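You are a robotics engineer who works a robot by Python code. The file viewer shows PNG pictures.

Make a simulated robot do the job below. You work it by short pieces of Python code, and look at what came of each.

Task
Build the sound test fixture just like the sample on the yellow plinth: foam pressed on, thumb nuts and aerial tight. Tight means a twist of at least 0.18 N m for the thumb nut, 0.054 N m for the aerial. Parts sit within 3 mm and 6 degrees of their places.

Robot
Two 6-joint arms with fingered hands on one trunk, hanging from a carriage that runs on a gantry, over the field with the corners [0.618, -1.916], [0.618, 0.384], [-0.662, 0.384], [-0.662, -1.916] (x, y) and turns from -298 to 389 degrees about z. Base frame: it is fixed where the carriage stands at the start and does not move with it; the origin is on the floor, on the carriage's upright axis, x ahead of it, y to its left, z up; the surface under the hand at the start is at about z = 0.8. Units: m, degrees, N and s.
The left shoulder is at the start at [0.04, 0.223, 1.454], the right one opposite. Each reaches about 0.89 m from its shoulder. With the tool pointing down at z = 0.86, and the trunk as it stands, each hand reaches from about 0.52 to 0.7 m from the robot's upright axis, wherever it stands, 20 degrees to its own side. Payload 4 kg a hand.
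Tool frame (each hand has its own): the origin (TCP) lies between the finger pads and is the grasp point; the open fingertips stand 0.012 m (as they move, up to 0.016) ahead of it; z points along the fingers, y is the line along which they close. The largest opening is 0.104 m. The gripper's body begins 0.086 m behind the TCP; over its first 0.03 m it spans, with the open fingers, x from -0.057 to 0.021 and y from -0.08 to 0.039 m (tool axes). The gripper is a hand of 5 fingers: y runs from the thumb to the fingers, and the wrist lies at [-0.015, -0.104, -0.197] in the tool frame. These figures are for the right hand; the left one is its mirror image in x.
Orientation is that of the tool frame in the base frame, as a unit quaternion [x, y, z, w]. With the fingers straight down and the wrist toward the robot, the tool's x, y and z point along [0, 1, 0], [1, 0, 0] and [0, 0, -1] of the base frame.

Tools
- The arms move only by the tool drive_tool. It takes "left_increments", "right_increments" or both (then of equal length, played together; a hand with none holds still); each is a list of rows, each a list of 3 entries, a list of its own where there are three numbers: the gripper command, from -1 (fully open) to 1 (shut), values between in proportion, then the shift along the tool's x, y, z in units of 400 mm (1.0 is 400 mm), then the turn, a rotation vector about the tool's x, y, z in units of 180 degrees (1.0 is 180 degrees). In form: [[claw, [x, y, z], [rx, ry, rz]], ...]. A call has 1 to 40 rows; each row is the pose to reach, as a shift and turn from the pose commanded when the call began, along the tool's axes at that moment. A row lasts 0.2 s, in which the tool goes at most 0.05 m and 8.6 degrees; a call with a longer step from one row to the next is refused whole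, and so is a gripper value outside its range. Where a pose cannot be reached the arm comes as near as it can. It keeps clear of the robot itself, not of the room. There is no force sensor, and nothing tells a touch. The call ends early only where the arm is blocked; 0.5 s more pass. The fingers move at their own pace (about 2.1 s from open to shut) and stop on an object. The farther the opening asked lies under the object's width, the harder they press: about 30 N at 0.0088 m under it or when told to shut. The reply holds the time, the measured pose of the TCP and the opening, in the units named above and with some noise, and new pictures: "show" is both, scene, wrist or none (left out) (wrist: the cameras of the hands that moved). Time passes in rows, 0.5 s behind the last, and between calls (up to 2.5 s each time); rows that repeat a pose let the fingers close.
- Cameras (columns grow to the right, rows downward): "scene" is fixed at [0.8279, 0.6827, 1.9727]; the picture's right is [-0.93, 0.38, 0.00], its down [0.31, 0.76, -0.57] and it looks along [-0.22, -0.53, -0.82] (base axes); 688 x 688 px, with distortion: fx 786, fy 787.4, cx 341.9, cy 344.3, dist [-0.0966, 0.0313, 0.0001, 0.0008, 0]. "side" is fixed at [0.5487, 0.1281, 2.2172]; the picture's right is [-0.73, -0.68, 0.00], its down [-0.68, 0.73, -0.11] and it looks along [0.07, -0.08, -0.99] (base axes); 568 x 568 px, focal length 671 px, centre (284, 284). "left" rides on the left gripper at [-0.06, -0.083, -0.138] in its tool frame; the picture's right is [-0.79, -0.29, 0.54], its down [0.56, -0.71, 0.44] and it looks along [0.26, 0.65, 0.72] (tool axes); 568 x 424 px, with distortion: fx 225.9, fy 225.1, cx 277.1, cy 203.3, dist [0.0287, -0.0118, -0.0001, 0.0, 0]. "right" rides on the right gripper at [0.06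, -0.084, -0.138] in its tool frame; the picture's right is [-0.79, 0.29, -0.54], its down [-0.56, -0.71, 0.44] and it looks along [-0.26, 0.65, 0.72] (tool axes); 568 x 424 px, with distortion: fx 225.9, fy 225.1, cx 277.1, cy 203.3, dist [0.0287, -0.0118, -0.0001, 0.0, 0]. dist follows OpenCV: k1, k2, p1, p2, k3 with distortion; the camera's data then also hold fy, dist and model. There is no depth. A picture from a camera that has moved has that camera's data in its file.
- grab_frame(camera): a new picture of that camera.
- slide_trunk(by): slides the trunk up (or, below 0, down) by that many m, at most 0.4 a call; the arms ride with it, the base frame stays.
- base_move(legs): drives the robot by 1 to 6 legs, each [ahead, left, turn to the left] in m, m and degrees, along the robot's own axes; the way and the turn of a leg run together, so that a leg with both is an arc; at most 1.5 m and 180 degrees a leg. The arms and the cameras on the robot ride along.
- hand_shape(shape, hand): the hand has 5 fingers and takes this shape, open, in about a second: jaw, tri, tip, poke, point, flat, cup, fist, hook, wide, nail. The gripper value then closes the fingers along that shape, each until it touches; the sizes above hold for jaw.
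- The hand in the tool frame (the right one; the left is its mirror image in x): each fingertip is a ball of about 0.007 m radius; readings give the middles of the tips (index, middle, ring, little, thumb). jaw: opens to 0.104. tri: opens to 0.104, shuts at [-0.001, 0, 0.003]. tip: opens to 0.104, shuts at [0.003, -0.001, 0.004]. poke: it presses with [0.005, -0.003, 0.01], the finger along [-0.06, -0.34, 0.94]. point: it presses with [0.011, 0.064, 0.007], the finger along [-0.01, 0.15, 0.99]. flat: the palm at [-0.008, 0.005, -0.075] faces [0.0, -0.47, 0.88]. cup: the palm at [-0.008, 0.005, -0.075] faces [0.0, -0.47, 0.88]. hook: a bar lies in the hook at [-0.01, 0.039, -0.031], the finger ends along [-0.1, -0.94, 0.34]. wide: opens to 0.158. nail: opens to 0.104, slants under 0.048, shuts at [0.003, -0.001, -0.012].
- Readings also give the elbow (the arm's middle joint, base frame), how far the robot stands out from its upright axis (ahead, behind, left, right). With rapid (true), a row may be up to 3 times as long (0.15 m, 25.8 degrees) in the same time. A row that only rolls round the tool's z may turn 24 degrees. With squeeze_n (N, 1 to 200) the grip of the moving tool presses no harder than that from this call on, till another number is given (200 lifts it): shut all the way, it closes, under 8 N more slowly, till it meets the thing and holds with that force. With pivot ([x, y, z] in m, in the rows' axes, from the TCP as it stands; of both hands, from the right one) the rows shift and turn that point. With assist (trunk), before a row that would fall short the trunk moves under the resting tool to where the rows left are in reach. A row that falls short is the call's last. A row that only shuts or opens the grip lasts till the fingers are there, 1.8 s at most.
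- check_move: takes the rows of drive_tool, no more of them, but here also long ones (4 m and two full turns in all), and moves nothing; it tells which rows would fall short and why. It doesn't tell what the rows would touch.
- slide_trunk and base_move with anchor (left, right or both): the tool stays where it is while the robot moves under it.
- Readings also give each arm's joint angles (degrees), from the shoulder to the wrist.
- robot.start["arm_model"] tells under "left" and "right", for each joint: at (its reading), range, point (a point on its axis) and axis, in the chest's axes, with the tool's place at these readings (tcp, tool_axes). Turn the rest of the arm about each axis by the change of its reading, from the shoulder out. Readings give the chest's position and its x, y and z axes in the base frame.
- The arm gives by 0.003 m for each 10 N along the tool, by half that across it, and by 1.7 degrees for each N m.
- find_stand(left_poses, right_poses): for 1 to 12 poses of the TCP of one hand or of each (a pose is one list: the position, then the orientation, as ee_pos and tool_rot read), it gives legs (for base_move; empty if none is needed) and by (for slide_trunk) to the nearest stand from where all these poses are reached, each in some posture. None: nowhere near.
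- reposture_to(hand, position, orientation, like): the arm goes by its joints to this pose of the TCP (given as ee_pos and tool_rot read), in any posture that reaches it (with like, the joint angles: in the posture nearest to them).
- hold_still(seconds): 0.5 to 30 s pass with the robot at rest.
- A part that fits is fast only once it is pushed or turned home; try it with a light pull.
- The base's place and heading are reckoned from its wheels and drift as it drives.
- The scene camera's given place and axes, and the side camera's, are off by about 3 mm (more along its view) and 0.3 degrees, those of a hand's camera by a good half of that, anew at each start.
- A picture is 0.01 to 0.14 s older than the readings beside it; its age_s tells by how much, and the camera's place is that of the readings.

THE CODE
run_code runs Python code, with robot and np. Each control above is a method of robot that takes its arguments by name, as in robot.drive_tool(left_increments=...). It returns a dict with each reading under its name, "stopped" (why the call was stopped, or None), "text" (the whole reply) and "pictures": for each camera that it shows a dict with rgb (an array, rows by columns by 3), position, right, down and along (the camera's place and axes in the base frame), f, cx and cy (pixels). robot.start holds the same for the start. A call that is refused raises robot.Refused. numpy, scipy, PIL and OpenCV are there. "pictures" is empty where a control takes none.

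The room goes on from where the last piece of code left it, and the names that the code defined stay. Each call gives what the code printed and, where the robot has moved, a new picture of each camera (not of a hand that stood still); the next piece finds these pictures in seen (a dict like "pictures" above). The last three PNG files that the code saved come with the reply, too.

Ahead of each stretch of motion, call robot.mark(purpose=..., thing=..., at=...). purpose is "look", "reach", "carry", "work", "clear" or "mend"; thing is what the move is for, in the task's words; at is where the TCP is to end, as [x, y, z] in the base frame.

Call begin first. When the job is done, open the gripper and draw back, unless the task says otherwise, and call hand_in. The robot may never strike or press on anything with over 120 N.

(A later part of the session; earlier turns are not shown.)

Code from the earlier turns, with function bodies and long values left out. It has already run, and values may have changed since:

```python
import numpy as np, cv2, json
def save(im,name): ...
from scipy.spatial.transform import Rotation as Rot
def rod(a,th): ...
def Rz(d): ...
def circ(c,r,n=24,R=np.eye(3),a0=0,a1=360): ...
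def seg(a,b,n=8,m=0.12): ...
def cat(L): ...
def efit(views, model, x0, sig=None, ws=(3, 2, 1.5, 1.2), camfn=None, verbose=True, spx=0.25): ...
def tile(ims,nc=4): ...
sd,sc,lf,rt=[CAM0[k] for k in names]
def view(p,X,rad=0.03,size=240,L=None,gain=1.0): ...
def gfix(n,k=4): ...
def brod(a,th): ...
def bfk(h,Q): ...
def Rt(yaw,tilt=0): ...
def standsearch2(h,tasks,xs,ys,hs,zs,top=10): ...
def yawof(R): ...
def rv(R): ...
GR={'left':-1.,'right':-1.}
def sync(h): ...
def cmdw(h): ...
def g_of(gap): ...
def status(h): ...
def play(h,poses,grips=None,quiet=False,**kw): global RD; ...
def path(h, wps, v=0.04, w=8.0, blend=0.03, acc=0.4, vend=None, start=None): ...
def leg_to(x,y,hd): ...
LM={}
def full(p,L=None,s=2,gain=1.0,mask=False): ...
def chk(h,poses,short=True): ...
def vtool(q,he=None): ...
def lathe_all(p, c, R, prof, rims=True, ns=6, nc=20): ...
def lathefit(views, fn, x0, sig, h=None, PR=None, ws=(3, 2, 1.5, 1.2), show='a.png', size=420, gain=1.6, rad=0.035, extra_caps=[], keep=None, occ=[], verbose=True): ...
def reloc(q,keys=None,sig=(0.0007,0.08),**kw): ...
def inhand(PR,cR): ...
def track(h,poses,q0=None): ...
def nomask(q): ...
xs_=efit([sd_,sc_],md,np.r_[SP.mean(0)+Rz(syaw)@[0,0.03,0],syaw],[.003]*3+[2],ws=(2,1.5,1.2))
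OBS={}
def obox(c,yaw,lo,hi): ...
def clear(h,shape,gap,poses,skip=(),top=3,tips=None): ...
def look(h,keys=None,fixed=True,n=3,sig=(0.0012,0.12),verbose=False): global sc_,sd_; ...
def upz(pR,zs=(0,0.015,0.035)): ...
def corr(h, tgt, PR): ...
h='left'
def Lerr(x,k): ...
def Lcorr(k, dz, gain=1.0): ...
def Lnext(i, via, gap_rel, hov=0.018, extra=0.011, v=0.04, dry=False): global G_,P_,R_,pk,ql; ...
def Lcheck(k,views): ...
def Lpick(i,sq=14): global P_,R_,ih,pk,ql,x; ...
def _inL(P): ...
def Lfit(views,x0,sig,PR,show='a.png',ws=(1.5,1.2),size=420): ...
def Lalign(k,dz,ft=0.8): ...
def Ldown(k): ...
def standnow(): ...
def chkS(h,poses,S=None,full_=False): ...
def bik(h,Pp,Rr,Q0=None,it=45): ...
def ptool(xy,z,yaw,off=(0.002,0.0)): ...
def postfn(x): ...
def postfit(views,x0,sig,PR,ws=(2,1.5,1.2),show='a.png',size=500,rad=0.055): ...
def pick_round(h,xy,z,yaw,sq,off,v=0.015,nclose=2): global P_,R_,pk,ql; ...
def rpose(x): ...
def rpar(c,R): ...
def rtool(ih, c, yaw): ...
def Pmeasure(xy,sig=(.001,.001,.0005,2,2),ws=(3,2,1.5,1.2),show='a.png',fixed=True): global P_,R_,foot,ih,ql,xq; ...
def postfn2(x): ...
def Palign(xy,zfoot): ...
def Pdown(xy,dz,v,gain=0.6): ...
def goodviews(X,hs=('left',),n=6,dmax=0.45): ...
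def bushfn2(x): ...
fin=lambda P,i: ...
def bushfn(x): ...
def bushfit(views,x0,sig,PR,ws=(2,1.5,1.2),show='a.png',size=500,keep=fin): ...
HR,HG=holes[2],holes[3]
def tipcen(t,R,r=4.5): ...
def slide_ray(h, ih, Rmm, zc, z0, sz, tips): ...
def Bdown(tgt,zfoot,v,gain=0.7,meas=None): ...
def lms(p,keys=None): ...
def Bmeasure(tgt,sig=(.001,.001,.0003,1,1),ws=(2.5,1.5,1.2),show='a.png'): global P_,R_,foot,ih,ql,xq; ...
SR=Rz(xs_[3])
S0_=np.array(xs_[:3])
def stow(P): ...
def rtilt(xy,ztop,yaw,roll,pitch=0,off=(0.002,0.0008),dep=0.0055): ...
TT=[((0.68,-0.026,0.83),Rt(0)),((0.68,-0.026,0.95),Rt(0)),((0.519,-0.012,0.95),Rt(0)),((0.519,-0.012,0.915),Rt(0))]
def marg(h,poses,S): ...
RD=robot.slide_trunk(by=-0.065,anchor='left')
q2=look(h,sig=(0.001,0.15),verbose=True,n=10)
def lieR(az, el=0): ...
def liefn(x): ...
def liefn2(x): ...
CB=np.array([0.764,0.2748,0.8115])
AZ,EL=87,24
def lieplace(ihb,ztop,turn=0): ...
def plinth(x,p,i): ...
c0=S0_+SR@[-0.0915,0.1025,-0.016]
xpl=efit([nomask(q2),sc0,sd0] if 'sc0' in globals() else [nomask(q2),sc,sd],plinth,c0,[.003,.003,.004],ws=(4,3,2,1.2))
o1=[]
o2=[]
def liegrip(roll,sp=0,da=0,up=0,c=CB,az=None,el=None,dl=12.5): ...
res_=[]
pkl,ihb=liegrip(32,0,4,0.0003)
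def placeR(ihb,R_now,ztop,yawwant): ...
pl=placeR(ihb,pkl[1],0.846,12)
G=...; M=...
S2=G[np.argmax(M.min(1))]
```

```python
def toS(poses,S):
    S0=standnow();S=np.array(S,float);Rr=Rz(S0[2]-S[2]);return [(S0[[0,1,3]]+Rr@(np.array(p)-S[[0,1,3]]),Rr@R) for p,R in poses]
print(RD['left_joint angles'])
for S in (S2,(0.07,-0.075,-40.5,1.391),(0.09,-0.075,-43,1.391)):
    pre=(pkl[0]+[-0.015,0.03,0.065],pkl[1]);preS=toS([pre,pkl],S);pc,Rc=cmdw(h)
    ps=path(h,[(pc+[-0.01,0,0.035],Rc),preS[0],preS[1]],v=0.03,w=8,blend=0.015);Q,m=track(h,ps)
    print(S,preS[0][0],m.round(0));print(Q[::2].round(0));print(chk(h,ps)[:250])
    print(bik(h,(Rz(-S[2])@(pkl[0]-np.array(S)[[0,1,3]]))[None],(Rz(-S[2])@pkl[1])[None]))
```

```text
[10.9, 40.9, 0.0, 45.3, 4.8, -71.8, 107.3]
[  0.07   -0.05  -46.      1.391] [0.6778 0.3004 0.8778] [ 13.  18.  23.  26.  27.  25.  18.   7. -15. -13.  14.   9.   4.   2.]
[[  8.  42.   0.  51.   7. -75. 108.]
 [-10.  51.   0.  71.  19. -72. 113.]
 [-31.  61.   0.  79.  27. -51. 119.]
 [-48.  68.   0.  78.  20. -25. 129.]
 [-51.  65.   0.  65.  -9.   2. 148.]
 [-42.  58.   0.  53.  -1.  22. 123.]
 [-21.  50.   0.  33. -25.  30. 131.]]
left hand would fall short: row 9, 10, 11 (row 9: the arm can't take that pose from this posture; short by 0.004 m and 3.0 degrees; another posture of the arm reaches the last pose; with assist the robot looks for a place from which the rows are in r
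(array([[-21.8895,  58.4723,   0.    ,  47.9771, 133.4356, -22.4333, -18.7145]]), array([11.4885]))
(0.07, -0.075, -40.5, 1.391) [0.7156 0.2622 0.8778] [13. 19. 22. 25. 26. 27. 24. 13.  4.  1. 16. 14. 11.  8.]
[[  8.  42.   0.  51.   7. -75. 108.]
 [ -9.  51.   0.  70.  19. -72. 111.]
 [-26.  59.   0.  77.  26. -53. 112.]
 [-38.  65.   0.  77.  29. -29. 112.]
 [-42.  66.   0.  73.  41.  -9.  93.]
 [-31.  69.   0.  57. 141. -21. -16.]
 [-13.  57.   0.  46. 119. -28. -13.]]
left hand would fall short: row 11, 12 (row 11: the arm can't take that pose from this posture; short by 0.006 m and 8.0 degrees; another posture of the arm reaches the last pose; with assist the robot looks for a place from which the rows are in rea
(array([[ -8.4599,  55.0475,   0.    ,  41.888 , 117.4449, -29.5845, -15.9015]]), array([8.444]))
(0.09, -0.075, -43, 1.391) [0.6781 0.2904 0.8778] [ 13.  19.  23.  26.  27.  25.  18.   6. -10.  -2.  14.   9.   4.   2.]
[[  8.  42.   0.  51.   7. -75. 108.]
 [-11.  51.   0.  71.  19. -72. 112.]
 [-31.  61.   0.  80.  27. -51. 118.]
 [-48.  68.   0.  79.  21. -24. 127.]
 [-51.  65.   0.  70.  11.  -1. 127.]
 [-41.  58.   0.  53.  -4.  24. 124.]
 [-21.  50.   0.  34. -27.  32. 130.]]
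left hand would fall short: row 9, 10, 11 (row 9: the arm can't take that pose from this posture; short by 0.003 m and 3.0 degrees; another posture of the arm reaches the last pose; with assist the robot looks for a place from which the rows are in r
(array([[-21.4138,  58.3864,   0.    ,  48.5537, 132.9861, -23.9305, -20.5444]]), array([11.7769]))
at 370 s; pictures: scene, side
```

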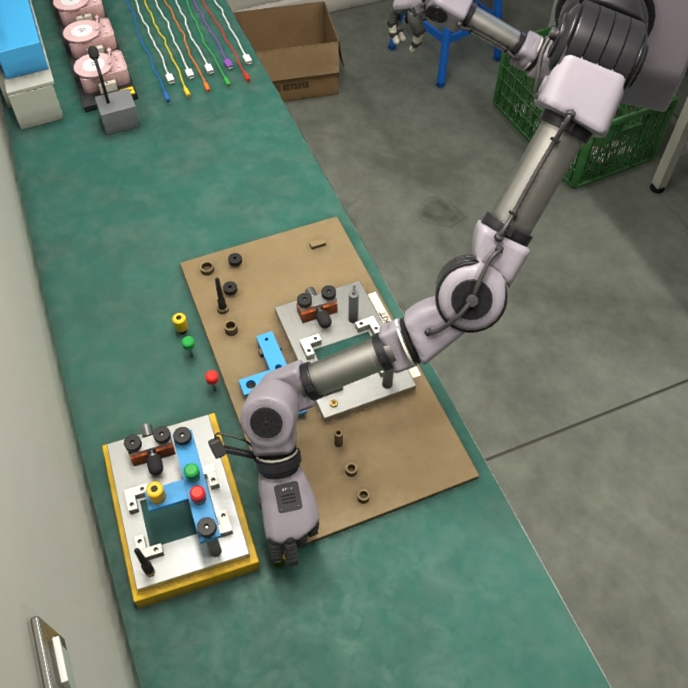

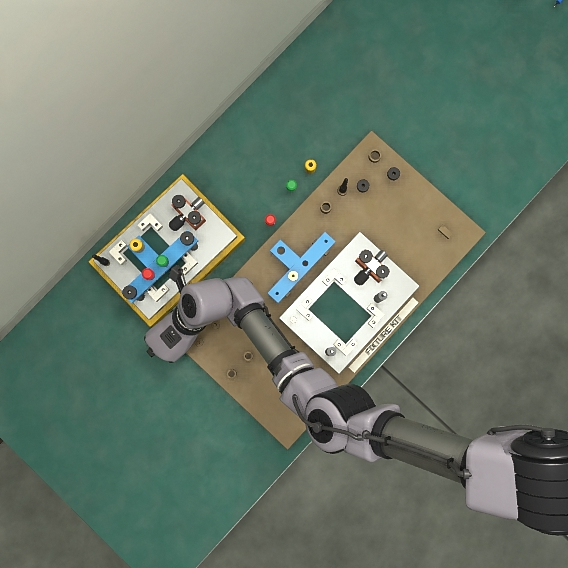

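```python
def ikS(h,pR,S,q0):
    Rb=Rz(-S[2]);Q,m=bik(h,(Rb@(np.array(pR[0])-np.array(S)[[0,1,3]]))[None],(Rb@pR[1])[None],np.array(q0,float));return Q[0],m[0]
def fkS(h,Q,S):
    pp,RR,_,_=bfk(h,np.atleast_2d(Q));Rb=Rz(S[2]);return [(np.array(S)[[0,1,3]]+Rb@p,Rb@R) for p,R in zip(pp,RR)]
def jwps(h,qa,qb,S,n=8,bump=None):
    s=np.linspace(0,1,n+1)[1:,None];Q=qa+s*(qb-qa)
    if bump is not None: Q=Q+np.sin(np.pi*s)*np.array(bump)
    return fkS(h,Q,S),Q
S2=np.array([0.07,-0.05,-46,standnow()[3]])
neu=(np.array([0.725,0.27,0.90]),Rt(55));qn,m=ikS(h,neu,S2,RD['left_joint angles']);print(qn,m)
pre=(pkl[0]-pkl[1][:,2]*0.028+[-0.002,0,0.004],pkl[1]);qp,m=ikS(h,pre,S2,[-21,58,0,48,133,-22,-18]);print(qp,m)
w,Q=jwps(h,qn,qp,S2);print(np.array([p for p,R in w]),Q.round(0),clear(h,'tip',0.04,w))
hov=(pl[0]+[0,0,0.04],pl[1]);qh_,m=ikS(h,hov,S2,[-30,30,0,100,-10,-60,60]);print(qh_,m)
up_=(pkl[0]-pkl[1][:,2]*0.03+[-0.02,0,0.04],pkl[1]);qu,m=ikS(h,up_,S2,qp);print(qu,m)
w2,Q=jwps(h,qu,qh_,S2,10);print(np.array([p for p,R in w2]),Q.round(0),clear(h,'tip',0.02,w2))
```

```text
[-46.5735  71.4003   0.      96.6569  26.7613 -65.8272 132.2113] 19.426543230682498
[-30.4274  64.2029   0.      52.2191 146.403  -20.9921 -22.7743] 13.60955927485325
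[[0.6991 0.2844 0.8713]
 [0.6789 0.2866 0.8523]
 [0.6687 0.2809 0.8409]
 [0.6701 0.2725 0.8353]
 [0.6829 0.266  0.8336]
 [0.7049 0.2657 0.8346]
 [0.7327 0.2745 0.8373]
 [0.7619 0.2944 0.8407]] [[-45.  71.   0.  91.  42. -60. 113.]
 [-43.  70.   0.  86.  57. -55.  93.]
 [-41.  69.   0.  80.  72. -49.  74.]
 [-39.  68.   0.  74.  87. -43.  55.]
 [-36.  67.   0.  69. 102. -38.  35.]
 [-34.  66.   0.  63. 116. -32.  16.]
 [-32.  65.   0.  58. 131. -27.  -3.]
 [-30.  64.   0.  52. 146. -21. -23.]] [('board', -1.5, 'idx0'), ('table', 9.9, 'idx0'), ('sample', 11.6, 'idx0')]
[  4.1907   0.4515   0.      79.5295 -56.3438 -85.7051  55.2347] 12.81662532906196
[-49.0084  75.7558   0.      57.2129 164.     -20.5901 -44.6654] -110.90620588260128
[[ 0.6711  0.33    0.8245]
 [ 0.6175  0.3099  0.7835]
 [ 0.5755  0.2861  0.7472]
 [ 0.5495  0.258   0.7178]
 [ 0.5419  0.2239  0.6981]
 [ 0.5518  0.1823  0.6923]
 [ 0.5754  0.1324  0.7051]
 [ 0.6056  0.076   0.7409]
 [ 0.6338  0.0167  0.8016]
 [ 0.6508 -0.0405  0.886 ]] [[-44.  68.   0.  59. 142. -27. -35.]
 [-38.  61.   0.  62. 120. -34. -25.]
 [-33.  53.   0.  64.  98. -40. -15.]
 [-28.  46.   0.  66.  76. -47.  -5.]
 [-22.  38.   0.  68.  54. -53.   5.]
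 [-17.  31.   0.  71.  32. -60.  15.]
 [-12.  23.   0.  73.  10. -66.  25.]
 [ -6.  16.   0.  75. -12. -73.  35.]
 [ -1.   8.   0.  77. -34. -79.  45.]
 [  4.   0.   0.  80. -56. -86.  55.]] [('table', -68.4, 'palm0'), ('board', -27.8, 'palm1'), ('T1', -27.7, 'palm1')]
at 370 s; pictures: none, as the robot has not moved
```

```python
def search3(h,poses,seeds,G,j5max=105,j6min=18):
    Rb=brod(np.array([0,0,1.]),np.radians(-G[:,2]));M=[];Qs=[]
    for (p,R),q0 in zip(poses,seeds):
        Q,m=bik(h,np.einsum('nij,nj->ni',Rb,np.array(p)-G[:,[0,1,3]]),Rb@R,q0,it=40)
        m=np.where(m>=0,np.minimum(m,np.minimum((j5max+15-np.abs(Q[:,4]))*0.7,-Q[:,5]-j6min+10)),m);M.append(m);Qs.append(Q)
    return np.array(M).T,np.array(Qs)
G=np.array([(x,y,hd,z) for x in(-0.03,0.0,0.03,0.06,0.09,0.12,0.15) for y in(-0.15,-0.1,-0.05,0,0.05,0.1,0.15,0.2) for hd in(-70,-60,-50,-40,-30,-20,-10,0) for z in(1.391,1.455,1.52)])
for roll in(22,32):
    pkl,ihb=liegrip(roll,0,4,0.0003);pl=placeR(ihb,pkl[1],0.846,12)
    poses=[pkl,(pkl[0]-pkl[1][:,2]*0.03+[-0.01,0,0.02],pkl[1]),pl]
    M,Qs=search3(h,poses,[[-10,50,0,50,70,-35,20]]*2+[[0,5,0,80,-50,-80,55]],G)
    print('roll',roll)
    for i in np.argsort(-M.min(1))[:6]:print(G[i],M[i].round(0),Qs[0,i].round(0),Qs[2,i].round(0))
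    i=np.where(G[:,3]==1.391)[0]
    for i in i[np.argsort(-M[i].min(1))[:3]]:print('  ',G[i],M[i].round(0),Qs[0,i].round(0),Qs[2,i].round(0))
```

```text
roll 22
[  0.03   -0.05  -40.      1.391] [12. 14. 10.] [ -2.  50.   0.  48.  74. -26.  15.] [ 21.  -2.   0.  44. -68. -80.  65.]
[  0.06   -0.05  -40.      1.391] [13.  8. 10.] [-14.  51.   0.  60.  66. -21.  30.] [ 16.  -5.   0.  51. -69. -82.  64.]
[  0.06   -0.1   -40.      1.391] [12.  7. 13.] [-10.  54.   0.  49.  91. -24.   4.] [ 10.  -1.   0.  60. -66. -81.  60.]
[  0.06    0.    -40.      1.391] [16. 13.  7.] [-13.  47.   0.  66.  48. -24.  46.] [ 24.  -8.   0.  39. -72. -83.  69.]
[  0.09   -0.15  -30.      1.391] [ 8. 18.  7.] [  6.  49.   0.  41.  85. -33.  -8.] [  7.  -6.   0.  63. -73. -74.  57.]
[  0.06   -0.1   -30.      1.391] [ 9. 18.  6.] [ 12.  45.   0.  42.  71. -34.   1.] [ 17.  -8.   0.  49. -75. -75.  62.]
   [  0.03   -0.05  -40.      1.391] [12. 14. 10.] [ -2.  50.   0.  48.  74. -26.  15.] [ 21.  -2.   0.  44. -68. -80.  65.]
   [  0.06   -0.05  -40.      1.391] [13.  8. 10.] [-14.  51.   0.  60.  66. -21.  30.] [ 16.  -5.   0.  51. -69. -82.  64.]
   [  0.06   -0.1   -40.      1.391] [12.  7. 13.] [-10.  54.   0.  49.  91. -24.   4.] [ 10.  -1.   0.  60. -66. -81.  60.]
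roll 32
[  0.03    0.    -40.      1.391] [11. 15. 10.] [  0.  49.   0.  48.  88. -28.   7.] [ 21.  -5.   0.  48. -64. -76.  66.]
[  0.06    0.    -40.      1.391] [14.  7.  7.] [-11.  50.   0.  60.  83. -22.  19.] [ 17.  -7.   0.  55. -66. -78.  65.]
[  0.09    0.    -40.      1.455] [9. 8. 6.] [ -3.  44.   0.  44. 100. -23.  -9.] [ 17.  -8.   0.  41. -70. -73.  78.]
[  0.03    0.05  -40.      1.391] [16. 16.  5.] [ -1.  45.   0.  57.  69. -26.  25.] [ 30.  -8.   0.  35. -67. -77.  72.]
[  0.06    0.05  -40.      1.391] [14. 11.  5.] [-11.  45.   0.  66.  61. -22.  38.] [ 24. -10.   0.  43. -68. -79.  70.]
[  0.06   -0.05  -40.      1.391] [10.  4. 10.] [ -8.  53.   0.  47. 106. -27.  -5.] [ 11.  -4.   0.  64. -62. -77.  61.]
   [  0.03    0.    -40.      1.391] [11. 15. 10.] [  0.  49.   0.  48.  88. -28.   7.] [ 21.  -5.   0.  48. -64. -76.  66.]
   [  0.06    0.    -40.      1.391] [14.  7.  7.] [-11.  50.   0.  60.  83. -22.  19.] [ 17.  -7.   0.  55. -66. -78.  65.]
   [  0.03    0.05  -40.      1.391] [16. 16.  5.] [ -1.  45.   0.  57.  69. -26.  25.] [ 30.  -8.   0.  35. -67. -77.  72.]
at 370 s; pictures: none, as the robot has not moved
```

```python
pkl,ihb=liegrip(30,0,4,0.0003);pl=placeR(ihb,pkl[1],0.846,12)
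S2=np.array([0.03,-0.01,-40.5,standnow()[3]]);print(marg(h,[ptool(HG[:2],0.86,10)]+TT,S2),chkS(h,TT,S2),chkS(h,[ptool(HG[:2],0.88,10),pl],S2))
robot.mark(purpose='mend',thing='brass bush',at=[float(z) for z in pkl[0]])
pc,Rc=cmdw(h);ps=path(h,[(pc+[-0.003,0,0.025],Rc),(pc+[-0.02,-0.01,0.055],Rt(62))],v=0.025,blend=0.012)
print(clear(h,'tri',0.03,ps),clear(h,'tri',0.104,ps[-1:]))
play(h,ps)
RD=robot.hand_shape(shape='tip',hand='left');GR[h]=-1
RD=robot.base_move(legs=[leg_to(*S2[:3])]);print(RD['robot x, y, heading'],RD['stopped']);sync('left');sync('right');status(h)
sd_,sc_=gfix('side',6),gfix('scene',6)
ql=look(h,sig=(0.002,0.3),verbose=True,n=4)
save(tile([view(v,CB,0.03,420,gain=1.3) for v in(sd_,sc_,ql)],3),'a.png')
```

```text
([17, 23, 26, 4, 5], array([-14.,  -5.,   0., 117., -28., -73.,  39.])) ok ok
[('sample', 26.7, 'idx0'), ('board', 28.6, 'th0'), ('sample2', 34.1, 'cam')] [('sampleP', 51.9, 'idx0'), ('sample', 57.5, 'idx0'), ('sample2', 61.6, 'idx2')]
left t=371.9 pos [0.7334 0.2447 0.8956] yaw 62.28 z-axis [ 0.0034 -0.0029 -1.    ] | meas-cmd mm [-0.98 -1.13 -0.7 ] deg [-0.17 -0.19  0.28] gap 0.0295 stopped None
[0.0318, -0.0091, -40.4] None
left t=374.3 pos [0.7266 0.3594 0.8956] yaw 62.14 z-axis [-0.001  -0.0039 -1.    ] | meas-cmd mm [0. 0. 0.] deg [0. 0. 0.] gap 0.1006 stopped None
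loc dpos mm [0.84 0.53 0.03] deg [ 0.048 -0.075 -0.055] n 10 med 0.06
at 374 s; pictures: scene, right, left, side, a.png
```

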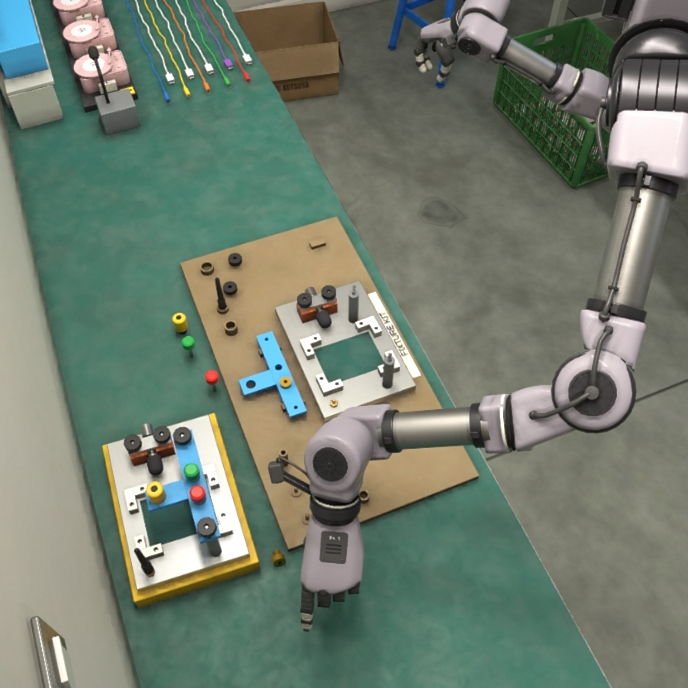

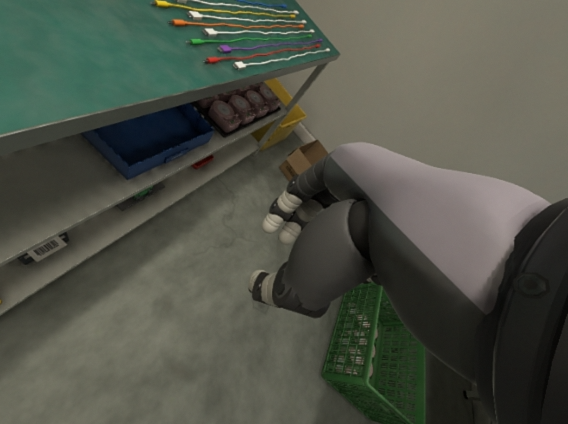

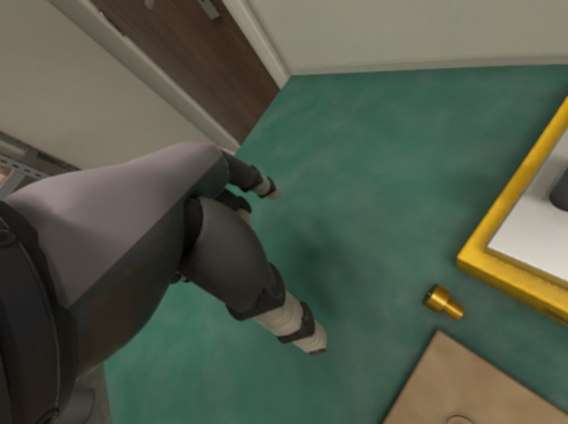

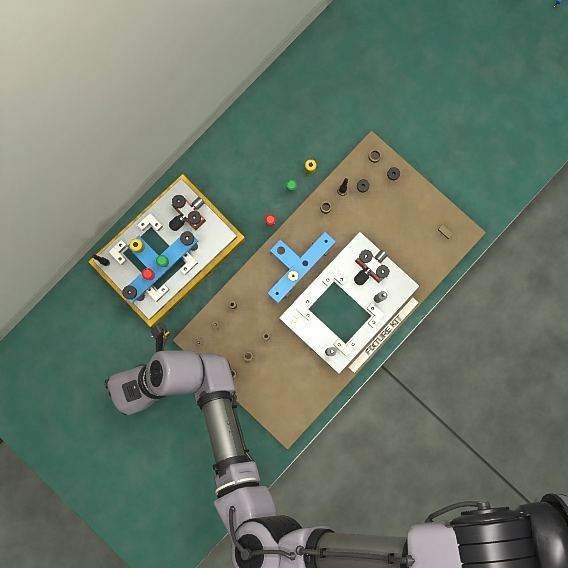

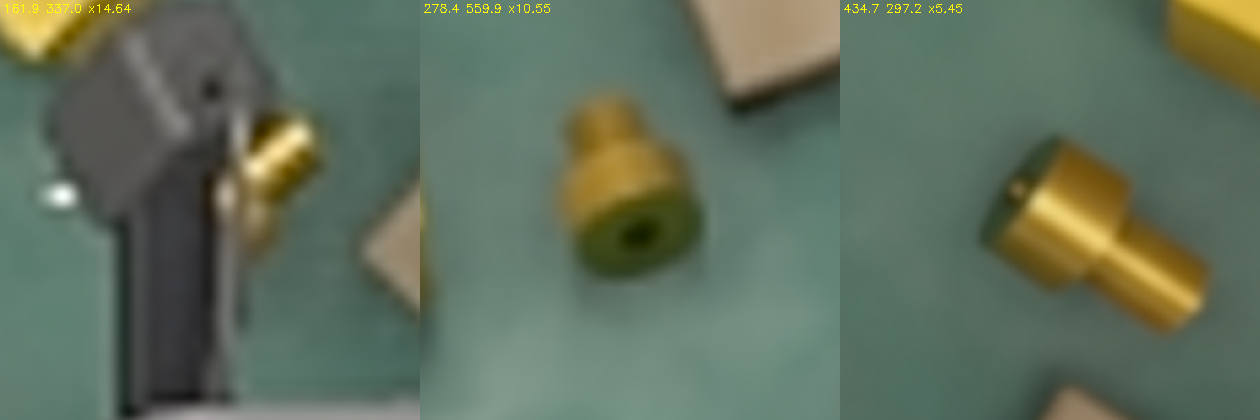

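```python
def plinthL(p):
    R=Rz(xs_[3]);c=xpl
    L=[seg(c+R@[0,-0.002,0],c+R@[0,-0.12,0],30,0.0),seg(c+R@[0.002,0,0],c+R@[0.12,0,0],24,0.0)]
    if p['position'][1]<0.27: L=[L[0],seg(c+R@[0.002,0,0],c+R@[0.012,0,0],4,0.0)]
    return L
LM['plinth']=plinthL
_bl=LM['board'];cb=np.array([0.745,0.264,0.8123]);print([ (a[0][0].round(4),a[0][-1].round(4)) for a in _bl(ql)])
Pb,Tb=cat(_bl(ql))
def boardfine(p):
    out=[]
    for P,T in _bl(p):
        out.append(seg(P[0]-(P[1]-P[0])*0.3,P[-1]+(P[1]-P[0])*0.3,3*len(P),0.0))
    return out
LM['board']=boardfine
ql=reloc(ql,sig=(0.002,0.3));q2=reloc(q2,sig=(0.001,0.15))
xl2=lathefit([nomask(q2),nomask(ql),sc_],liefn2,[*CB,87,24,0.0098,0.021],[.003,.003,.001,10,6,.002,.002],ws=(2,1.5,1.2),size=420,rad=0.022,keep=fin)
save(full(ql,lms(ql),s=2),'b.png')
```

```text
[(array([ 0.4265, -0.3539,  0.8118]), array([ 0.7351, -0.3539,  0.8118])), (array([ 0.745 , -0.3354,  0.8118]), array([0.745 , 0.2457, 0.8118])), (array([0.7351, 0.2642, 0.8118]), array([0.4265, 0.2642, 0.8118])), (array([0.4167, 0.2457, 0.8118]), array([ 0.4167, -0.3354,  0.8118]))]
loc dpos mm [ 0.98  0.22 -0.87] deg [ 0.135 -0.044 -0.075] n 45 med 0.06
loc dpos mm [-0.29 -1.01  0.65] deg [ 0.006  0.068 -0.037] n 133 med 0.06
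fit [ 0.7638  0.2742  0.8102 88.056  16.2381  0.0091  0.021 ] sd [0.0001 0.0001 0.0002 0.4046 0.3867 0.0001 0.0001] ['55/71 0.20', '70/85 0.25', '77/79 0.17']
at 374 s; pictures: a.png, b.png
```

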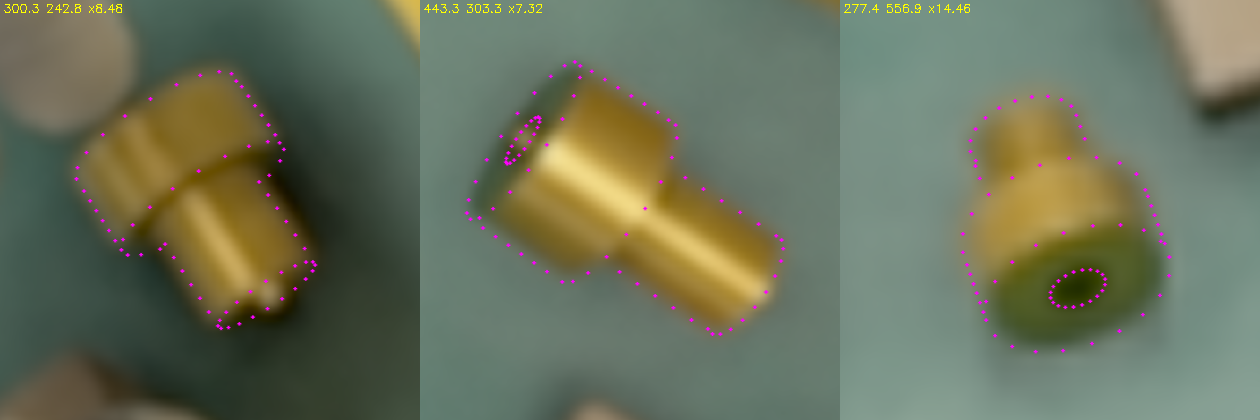

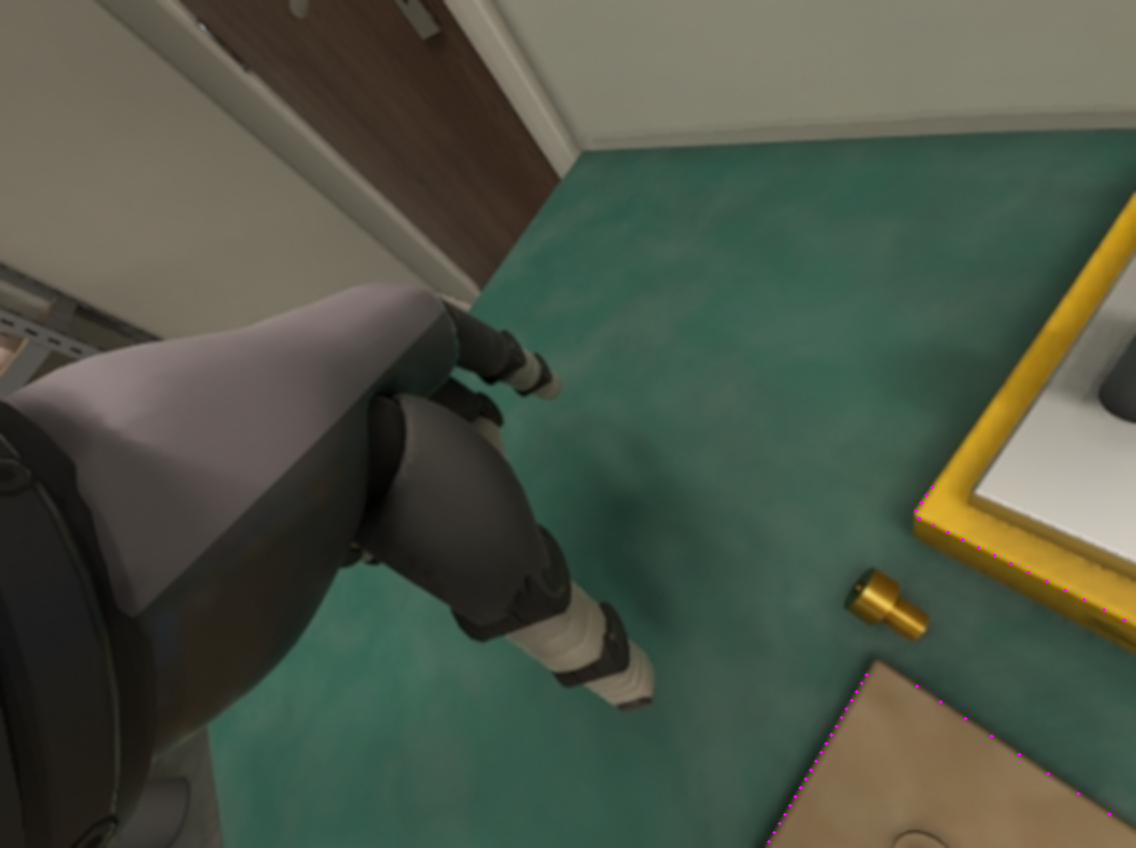

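```python
def plinthL(p):
    R=Rz(xs_[3]);c=xpl
    return [seg(c+R@[0,-0.002,0],c+R@[0,-0.12,0],30,0.0),seg(c+R@[0.002,0,0],c+R@[0.12 if p['position'][1]>0.2 else 0.012,0,0],24 if p['position'][1]>0.2 else 4,0.0)]
LM['plinth']=plinthL
BD=np.array([0.0098,0.0091,0.0058,0.0213,0.003])
CB=np.array([0.7638,0.2747,0.8108]);AZ,EL=88,17
def liegrip(roll,sp=0,da=0,up=0,c=None,az=None,el=None,dl=12.5):
    az=AZ if az is None else az;el=EL if el is None else el;c=CB if c is None else c
    Rb=lieR(az,el);ax=Rz(az-90)@[1,0,0];R=Rz(da)@rod(Rb[:,2],np.radians(-sp))@rod(ax,np.radians(-roll))@Rt(az-90+dl)
    p=c+Rb[:,2]*up-R@[-0.003,-0.0009,0.0035];return (p,R),inhand((p,R),(c+Rb[:,2]*0.0045,Rb))
pkl,ihb=liegrip(33,0,3,0.0);print(clear(h,'tip',0.025,[(pkl[0]-pkl[1][:,2]*s,pkl[1]) for s in(0,.005,.01,.02,.03)],top=3))
pre=(pkl[0]-pkl[1][:,2]*0.022+[-0.001,0,0.002],pkl[1])
ps=path(h,[(pre[0]-pkl[1][:,2]*0.03+[-0.012,0,0.01],pre[1]),pre],v=0.02,w=6,blend=0.015);Q,m=track(h,ps+[pkl]);print(len(ps),m.round(0),Q[[0,len(Q)//2,-1]].round(0),chk(h,ps+[pkl])[:200])
gs=[g_of(0.025)]*len(ps);print([clear(h,'tip',max(0.025,0.104-0.009*i),[pp],top=1)[0][:2] for i,pp in enumerate(ps)])
```

```text
[('sample', 1.7, 'idx0'), ('board', 2.0, 'th0'), ('table', 2.4, 'idx0')]
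13 [26. 27. 28. 28. 27. 26. 22. 17. 13. 14. 16. 14. 12.  9.] [[-15.  54.   0.  78.  19. -71. 104.]
 [-28.  60.   0.  74.  46. -22.  77.]
 [  2.  50.   0.  42.  96. -30.  -2.]] every row is in reach
left fingertips at the last pose, as now bent (base frame): [[0.823, 0.278, 0.809], [0.758, 0.31, 0.847], [0.751, 0.327, 0.845], [0.744, 0.343, 0.843], [0.707, 0.265, 0.818]]
[('table', 82.1), ('table', 78.9), ('table', 75.4), ('table', 72.3), ('table', 69.6), ('table', 67.2), ('table', 65.0), ('sample', 58.8), ('sample', 51.9), ('sample', 45.3), ('sample', 27.6), ('sample', 15.4), ('sample', 11.2)]
at 374 s; pictures: scene, side
```

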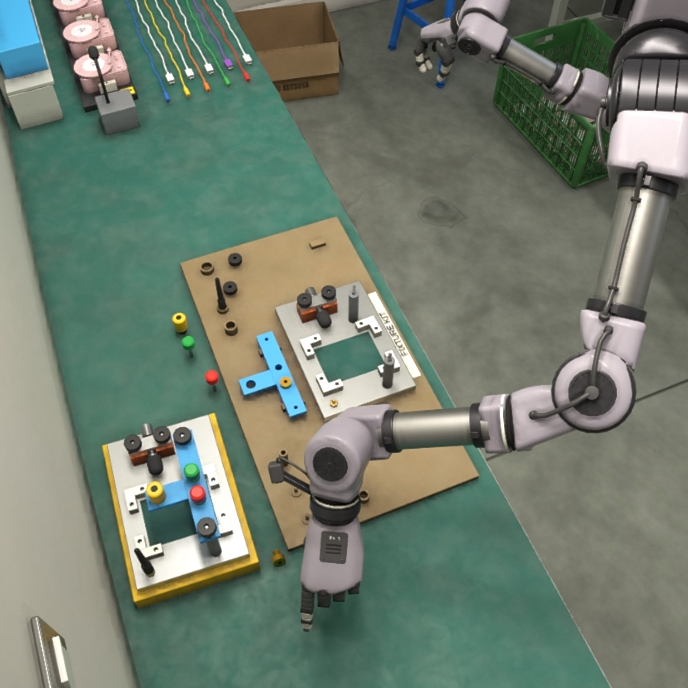

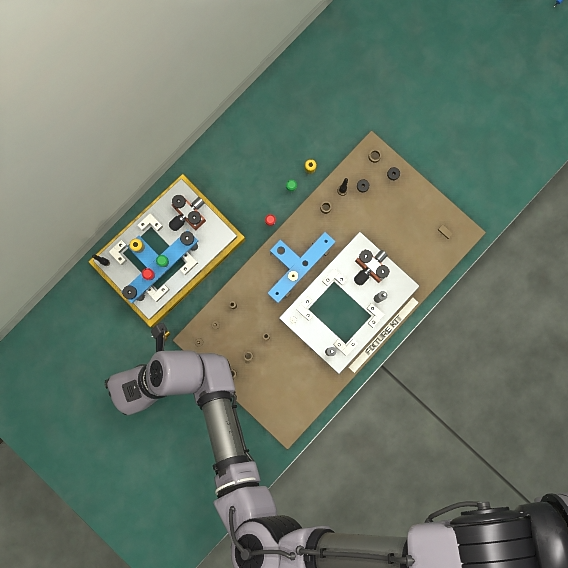

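```python
play(h,ps,g_of(0.025))
ql=look(h,sig=(0.002,0.3),verbose=True,n=6);P_,R_=vtool(ql);print(P_-cmdw(h)[0],rv(R_@cmdw(h)[1].T),RD['left_fingertips'])
def liefn(x):
    R=lieR(x[3],x[4]);_,_,pr,rm=bushfn2(np.r_[0,0,0,BD+[x[5],0,x[5],0,0]]);return np.array(x[:3])+R[:,2]*0.0045,R,pr,rm
xl=lathefit([nomask(ql)],liefn,[*CB,AZ,EL,0],[.002,.002,.0003,2,1,.0002],h='left',PR=(P_,R_),ws=(2,1.5,1.2),size=500,rad=0.03,keep=fin);print(xl[:3]-CB)
save(full(ql,lms(ql),s=2,mask=True),'b.png')
```

```text
left t=377.3 pos [0.7632 0.2914 0.8316] yaw 11.42 z-axis [ 0.0103 -0.5475 -0.8367] | meas-cmd mm [ 0.51  0.16 -0.92] deg [-0.2  -0.12 -0.09] gap 0.0256 stopped None
loc dpos mm [1.62 0.97 0.25] deg [-0.188  0.043 -0.15 ] n 105 med 0.08
[ 0.     -0.0016 -0.0006] [-0.5785  0.0377 -0.337 ] [[-0.0074, 0.0175, 0.0034], [0.0097, -0.0038, -0.0469], [0.0259, -0.007, -0.0545], [0.0419, -0.0102, -0.0618], [0.0, -0.0204, 0.0025]]
fit [ 0.7642  0.2746  0.8107 87.651  17.2969 -0.0002] sd [0.0002 0.0001 0.0003 0.6187 0.5071 0.0001] ['52/73 0.12']
[ 0.0004 -0.0001 -0.0001]
at 377 s; pictures: scene, left, side, a.png, b.png
```

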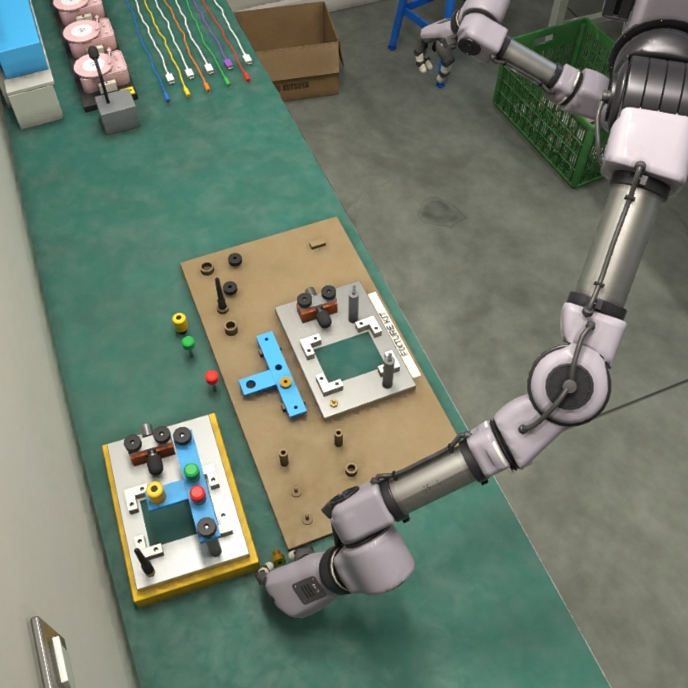

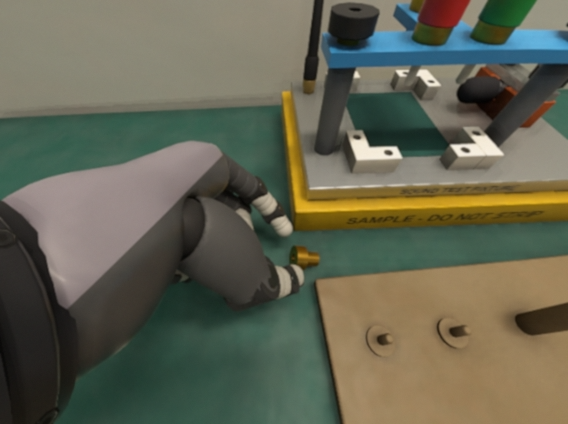

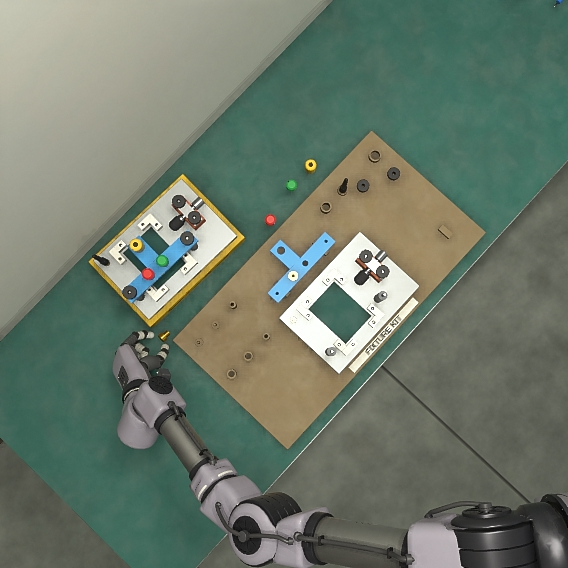

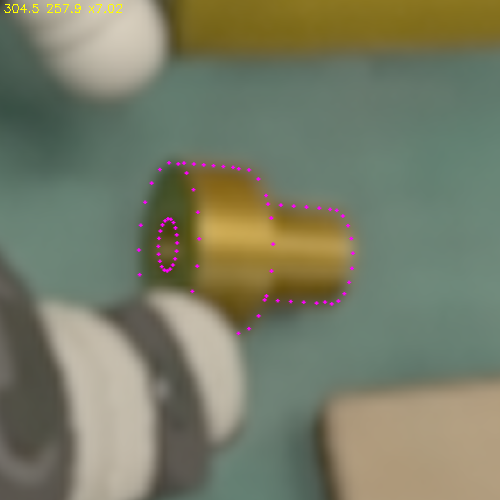

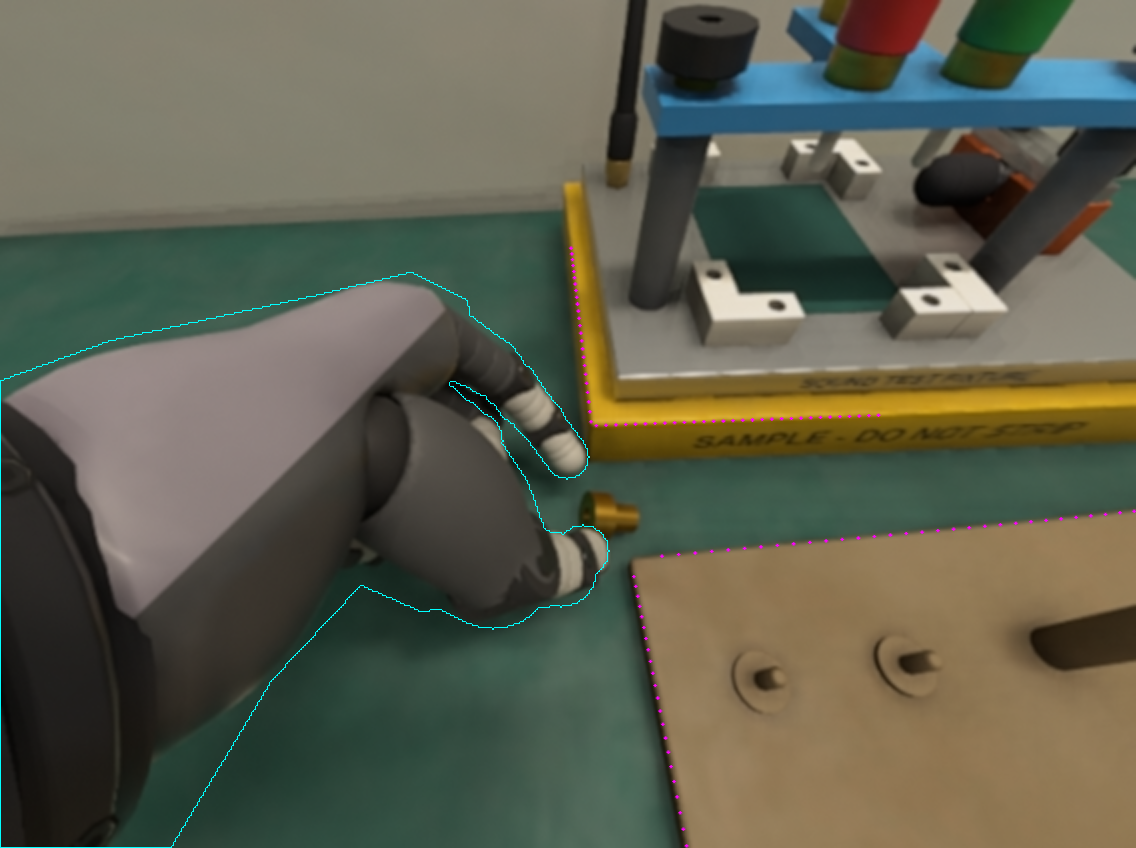

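```python
def ballL(p,c,r,n=20):
    d=c-p['position'];d/=np.linalg.norm(d);a=np.cross(d,[0,0.3,1.]);a/=np.linalg.norm(a);return circ(c,r,n,np.c_[a,np.cross(d,a),d])
tp=np.array(RD['left_fingertips']);cs=[P_+R_@tp[i] for i in(0,4)]
save(tile([view(v,0.5*(cs[0]+cs[1])+[0,-0.008,-0.008],0.04,500,[ballL(v,c,0.007) for c in cs]+[lathe_all(v,*liefn(xl))],gain=1.3) for v in(ql,sc_,sd_)],3),'a.png')
```

```text
at 377 s; pictures: a.png
```

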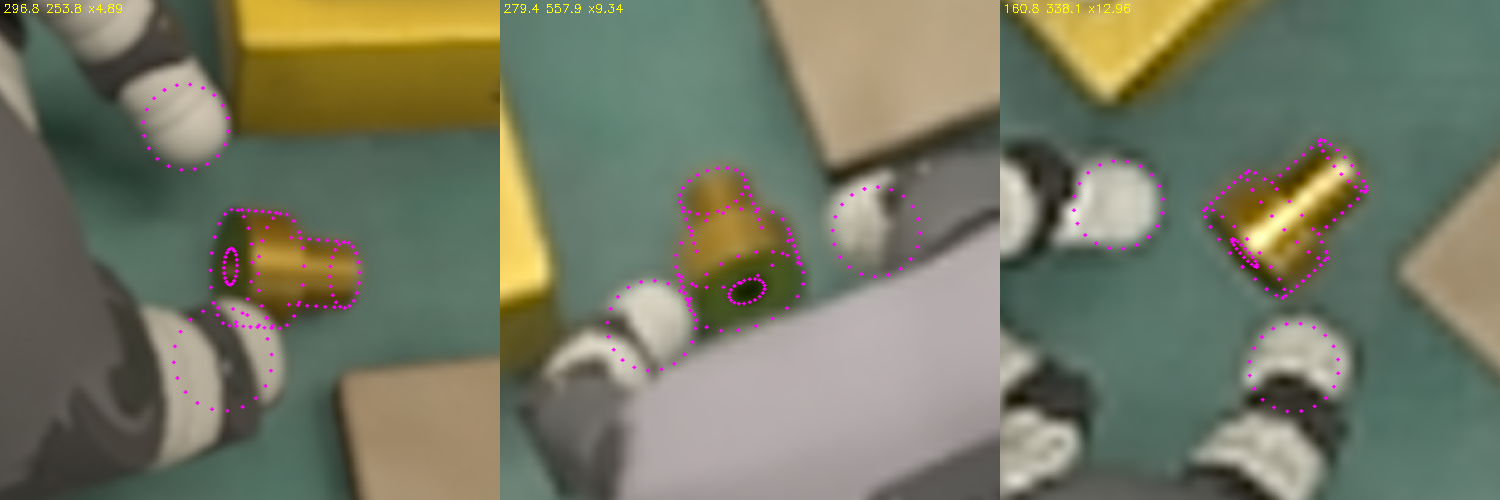

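```python
CB=np.array([0.7640,0.2746,0.8108]);pkl,ihb=liegrip(33,0,3,0.0)
t=corr(h,pkl,(P_,R_));t=(t[0]-np.array([0,0.0005,0]),t[1])
ps=path(h,[(t[0]-pkl[1][:,2]*0.014,t[1]),t],v=0.006,blend=0.003);play(h,ps)
def tipview(show='a.png',obj=None):
    global ql,P_,R_
    ql=look(h,sig=(0.002,0.3),n=6);P_,R_=vtool(ql);tp=np.array(RD['left_fingertips']);cs=[P_+R_@tp[i] for i in(0,4)]
    save(tile([view(v,0.5*(cs[0]+cs[1]),0.035,500,[ballL(v,c,r) for c,r in zip(cs,(0.0067,0.0083))]+([lathe_all(v,*obj)] if obj else []),gain=1.3) for v in(ql,sc_,sd_)],3),show);return cs
cs=tipview(obj=liefn(xl));Rb=lieR(AZ,EL)
print((P_-pkl[0])*1000,[(Rb.T@(c-CB)*1000).round(1) for c in cs])
```

```text
left t=379.8 pos [0.7644 0.2796 0.8114] yaw 12.03 z-axis [ 0.0182 -0.5379 -0.8428] | meas-cmd mm [ 0.23 -0.61 -1.25] deg [-0.13 -0.27  0.11] gap 0.023 stopped None
[1.3341 0.1511 0.699 ] [array([-20.2,   0.7,   1.3]), array([18.3,  2.5, -0.8])]
at 380 s; pictures: scene, left, side, a.png
```

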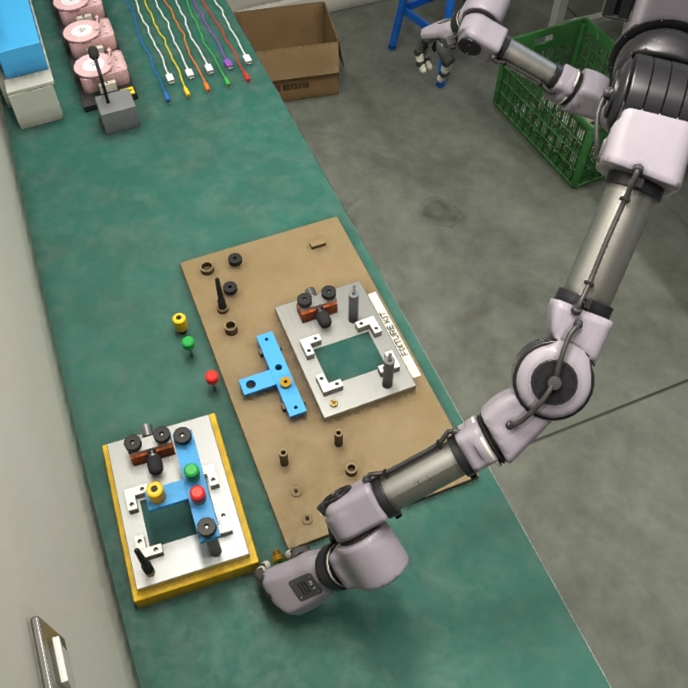

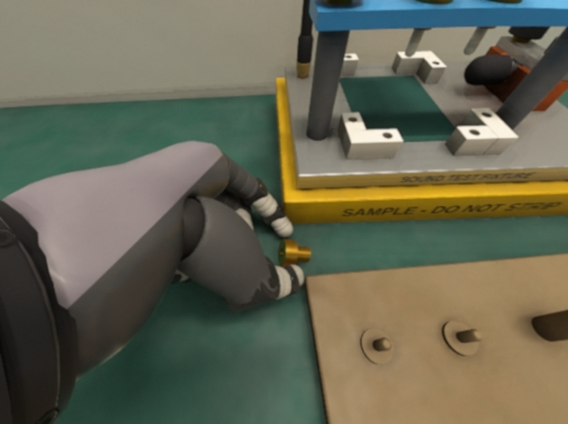

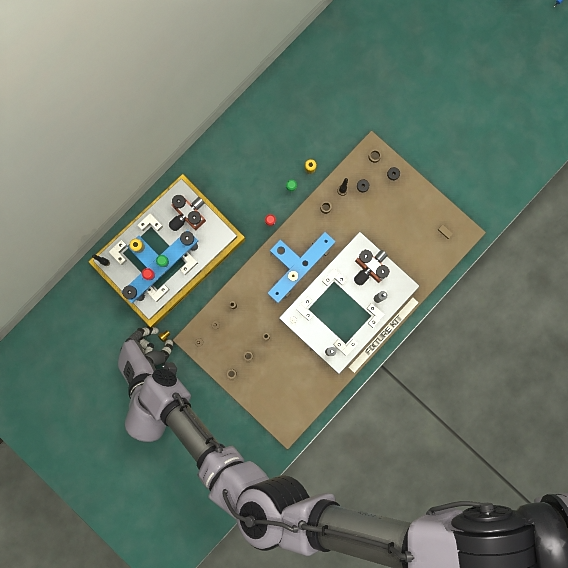

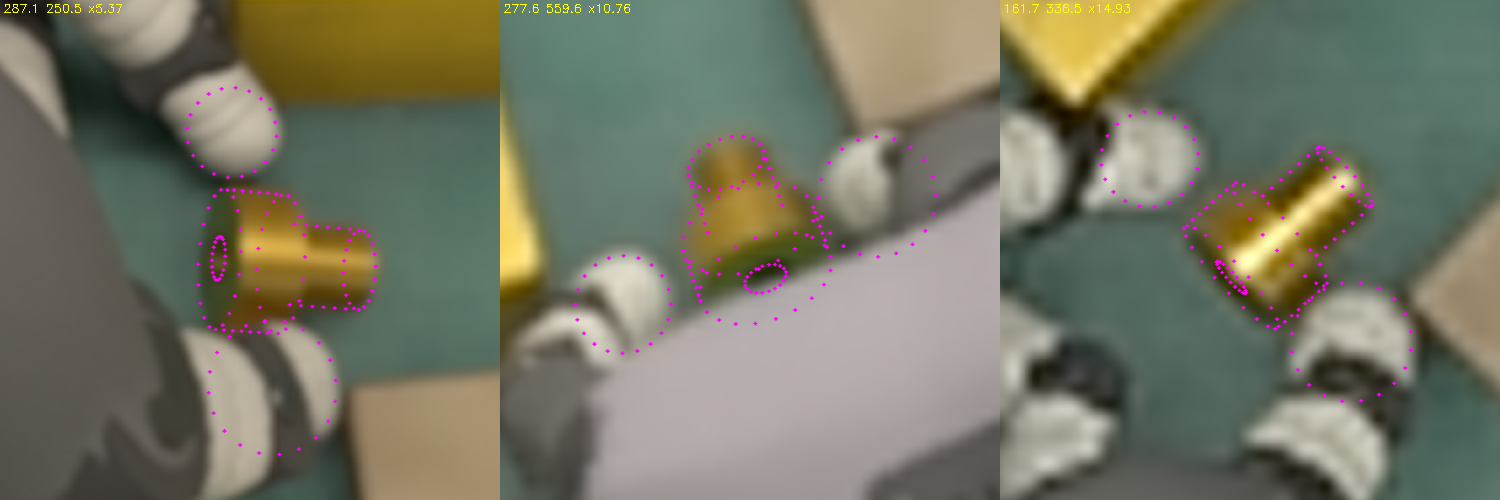

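```python
p,R=cmdw(h);t=(p+[-0.0011,-0.0004,-0.0007],R)
play(h,[t,t,t],[GR[h],1.0,1.0],squeeze_n=10)
cs=tipview(obj=liefn(xl));print(RD['left_fingertips'],[(Rb.T@(c-CB)*1000).round(1) for c in cs])
xl3=lathefit([nomask(ql),sd_],liefn,xl,[.002,.002,.001,6,4,.0002],h='left',PR=(P_,R_),ws=(3,2,1.5,1.2),size=500,rad=0.03,keep=fin,show='b.png')
```

```text
left t=381.5 pos [0.7643 0.2786 0.8124] yaw 12.00 z-axis [ 0.0171 -0.5392 -0.842 ] | meas-cmd mm [ 1.23 -1.21  0.45] deg [-0.22 -0.2   0.09] gap 0.0123 stopped None
[[-0.0067, 0.0117, 0.004], [0.0101, -0.0033, -0.0544], [0.0262, -0.0063, -0.0622], [0.0416, -0.0102, -0.0672], [0.0033, -0.015, 0.0028]] [array([-14.2,   1.1,  -1. ]), array([14.2, -0.9,  1. ])]
fit [ 0.7679  0.2746  0.8099 85.5687 13.237  -0.0004] sd [0.0003 0.0001 0.0005 0.8141 0.7481 0.0002] ['29/59 0.20', '60/64 0.26']
at 382 s; pictures: scene, left, side, a.png, b.png
```

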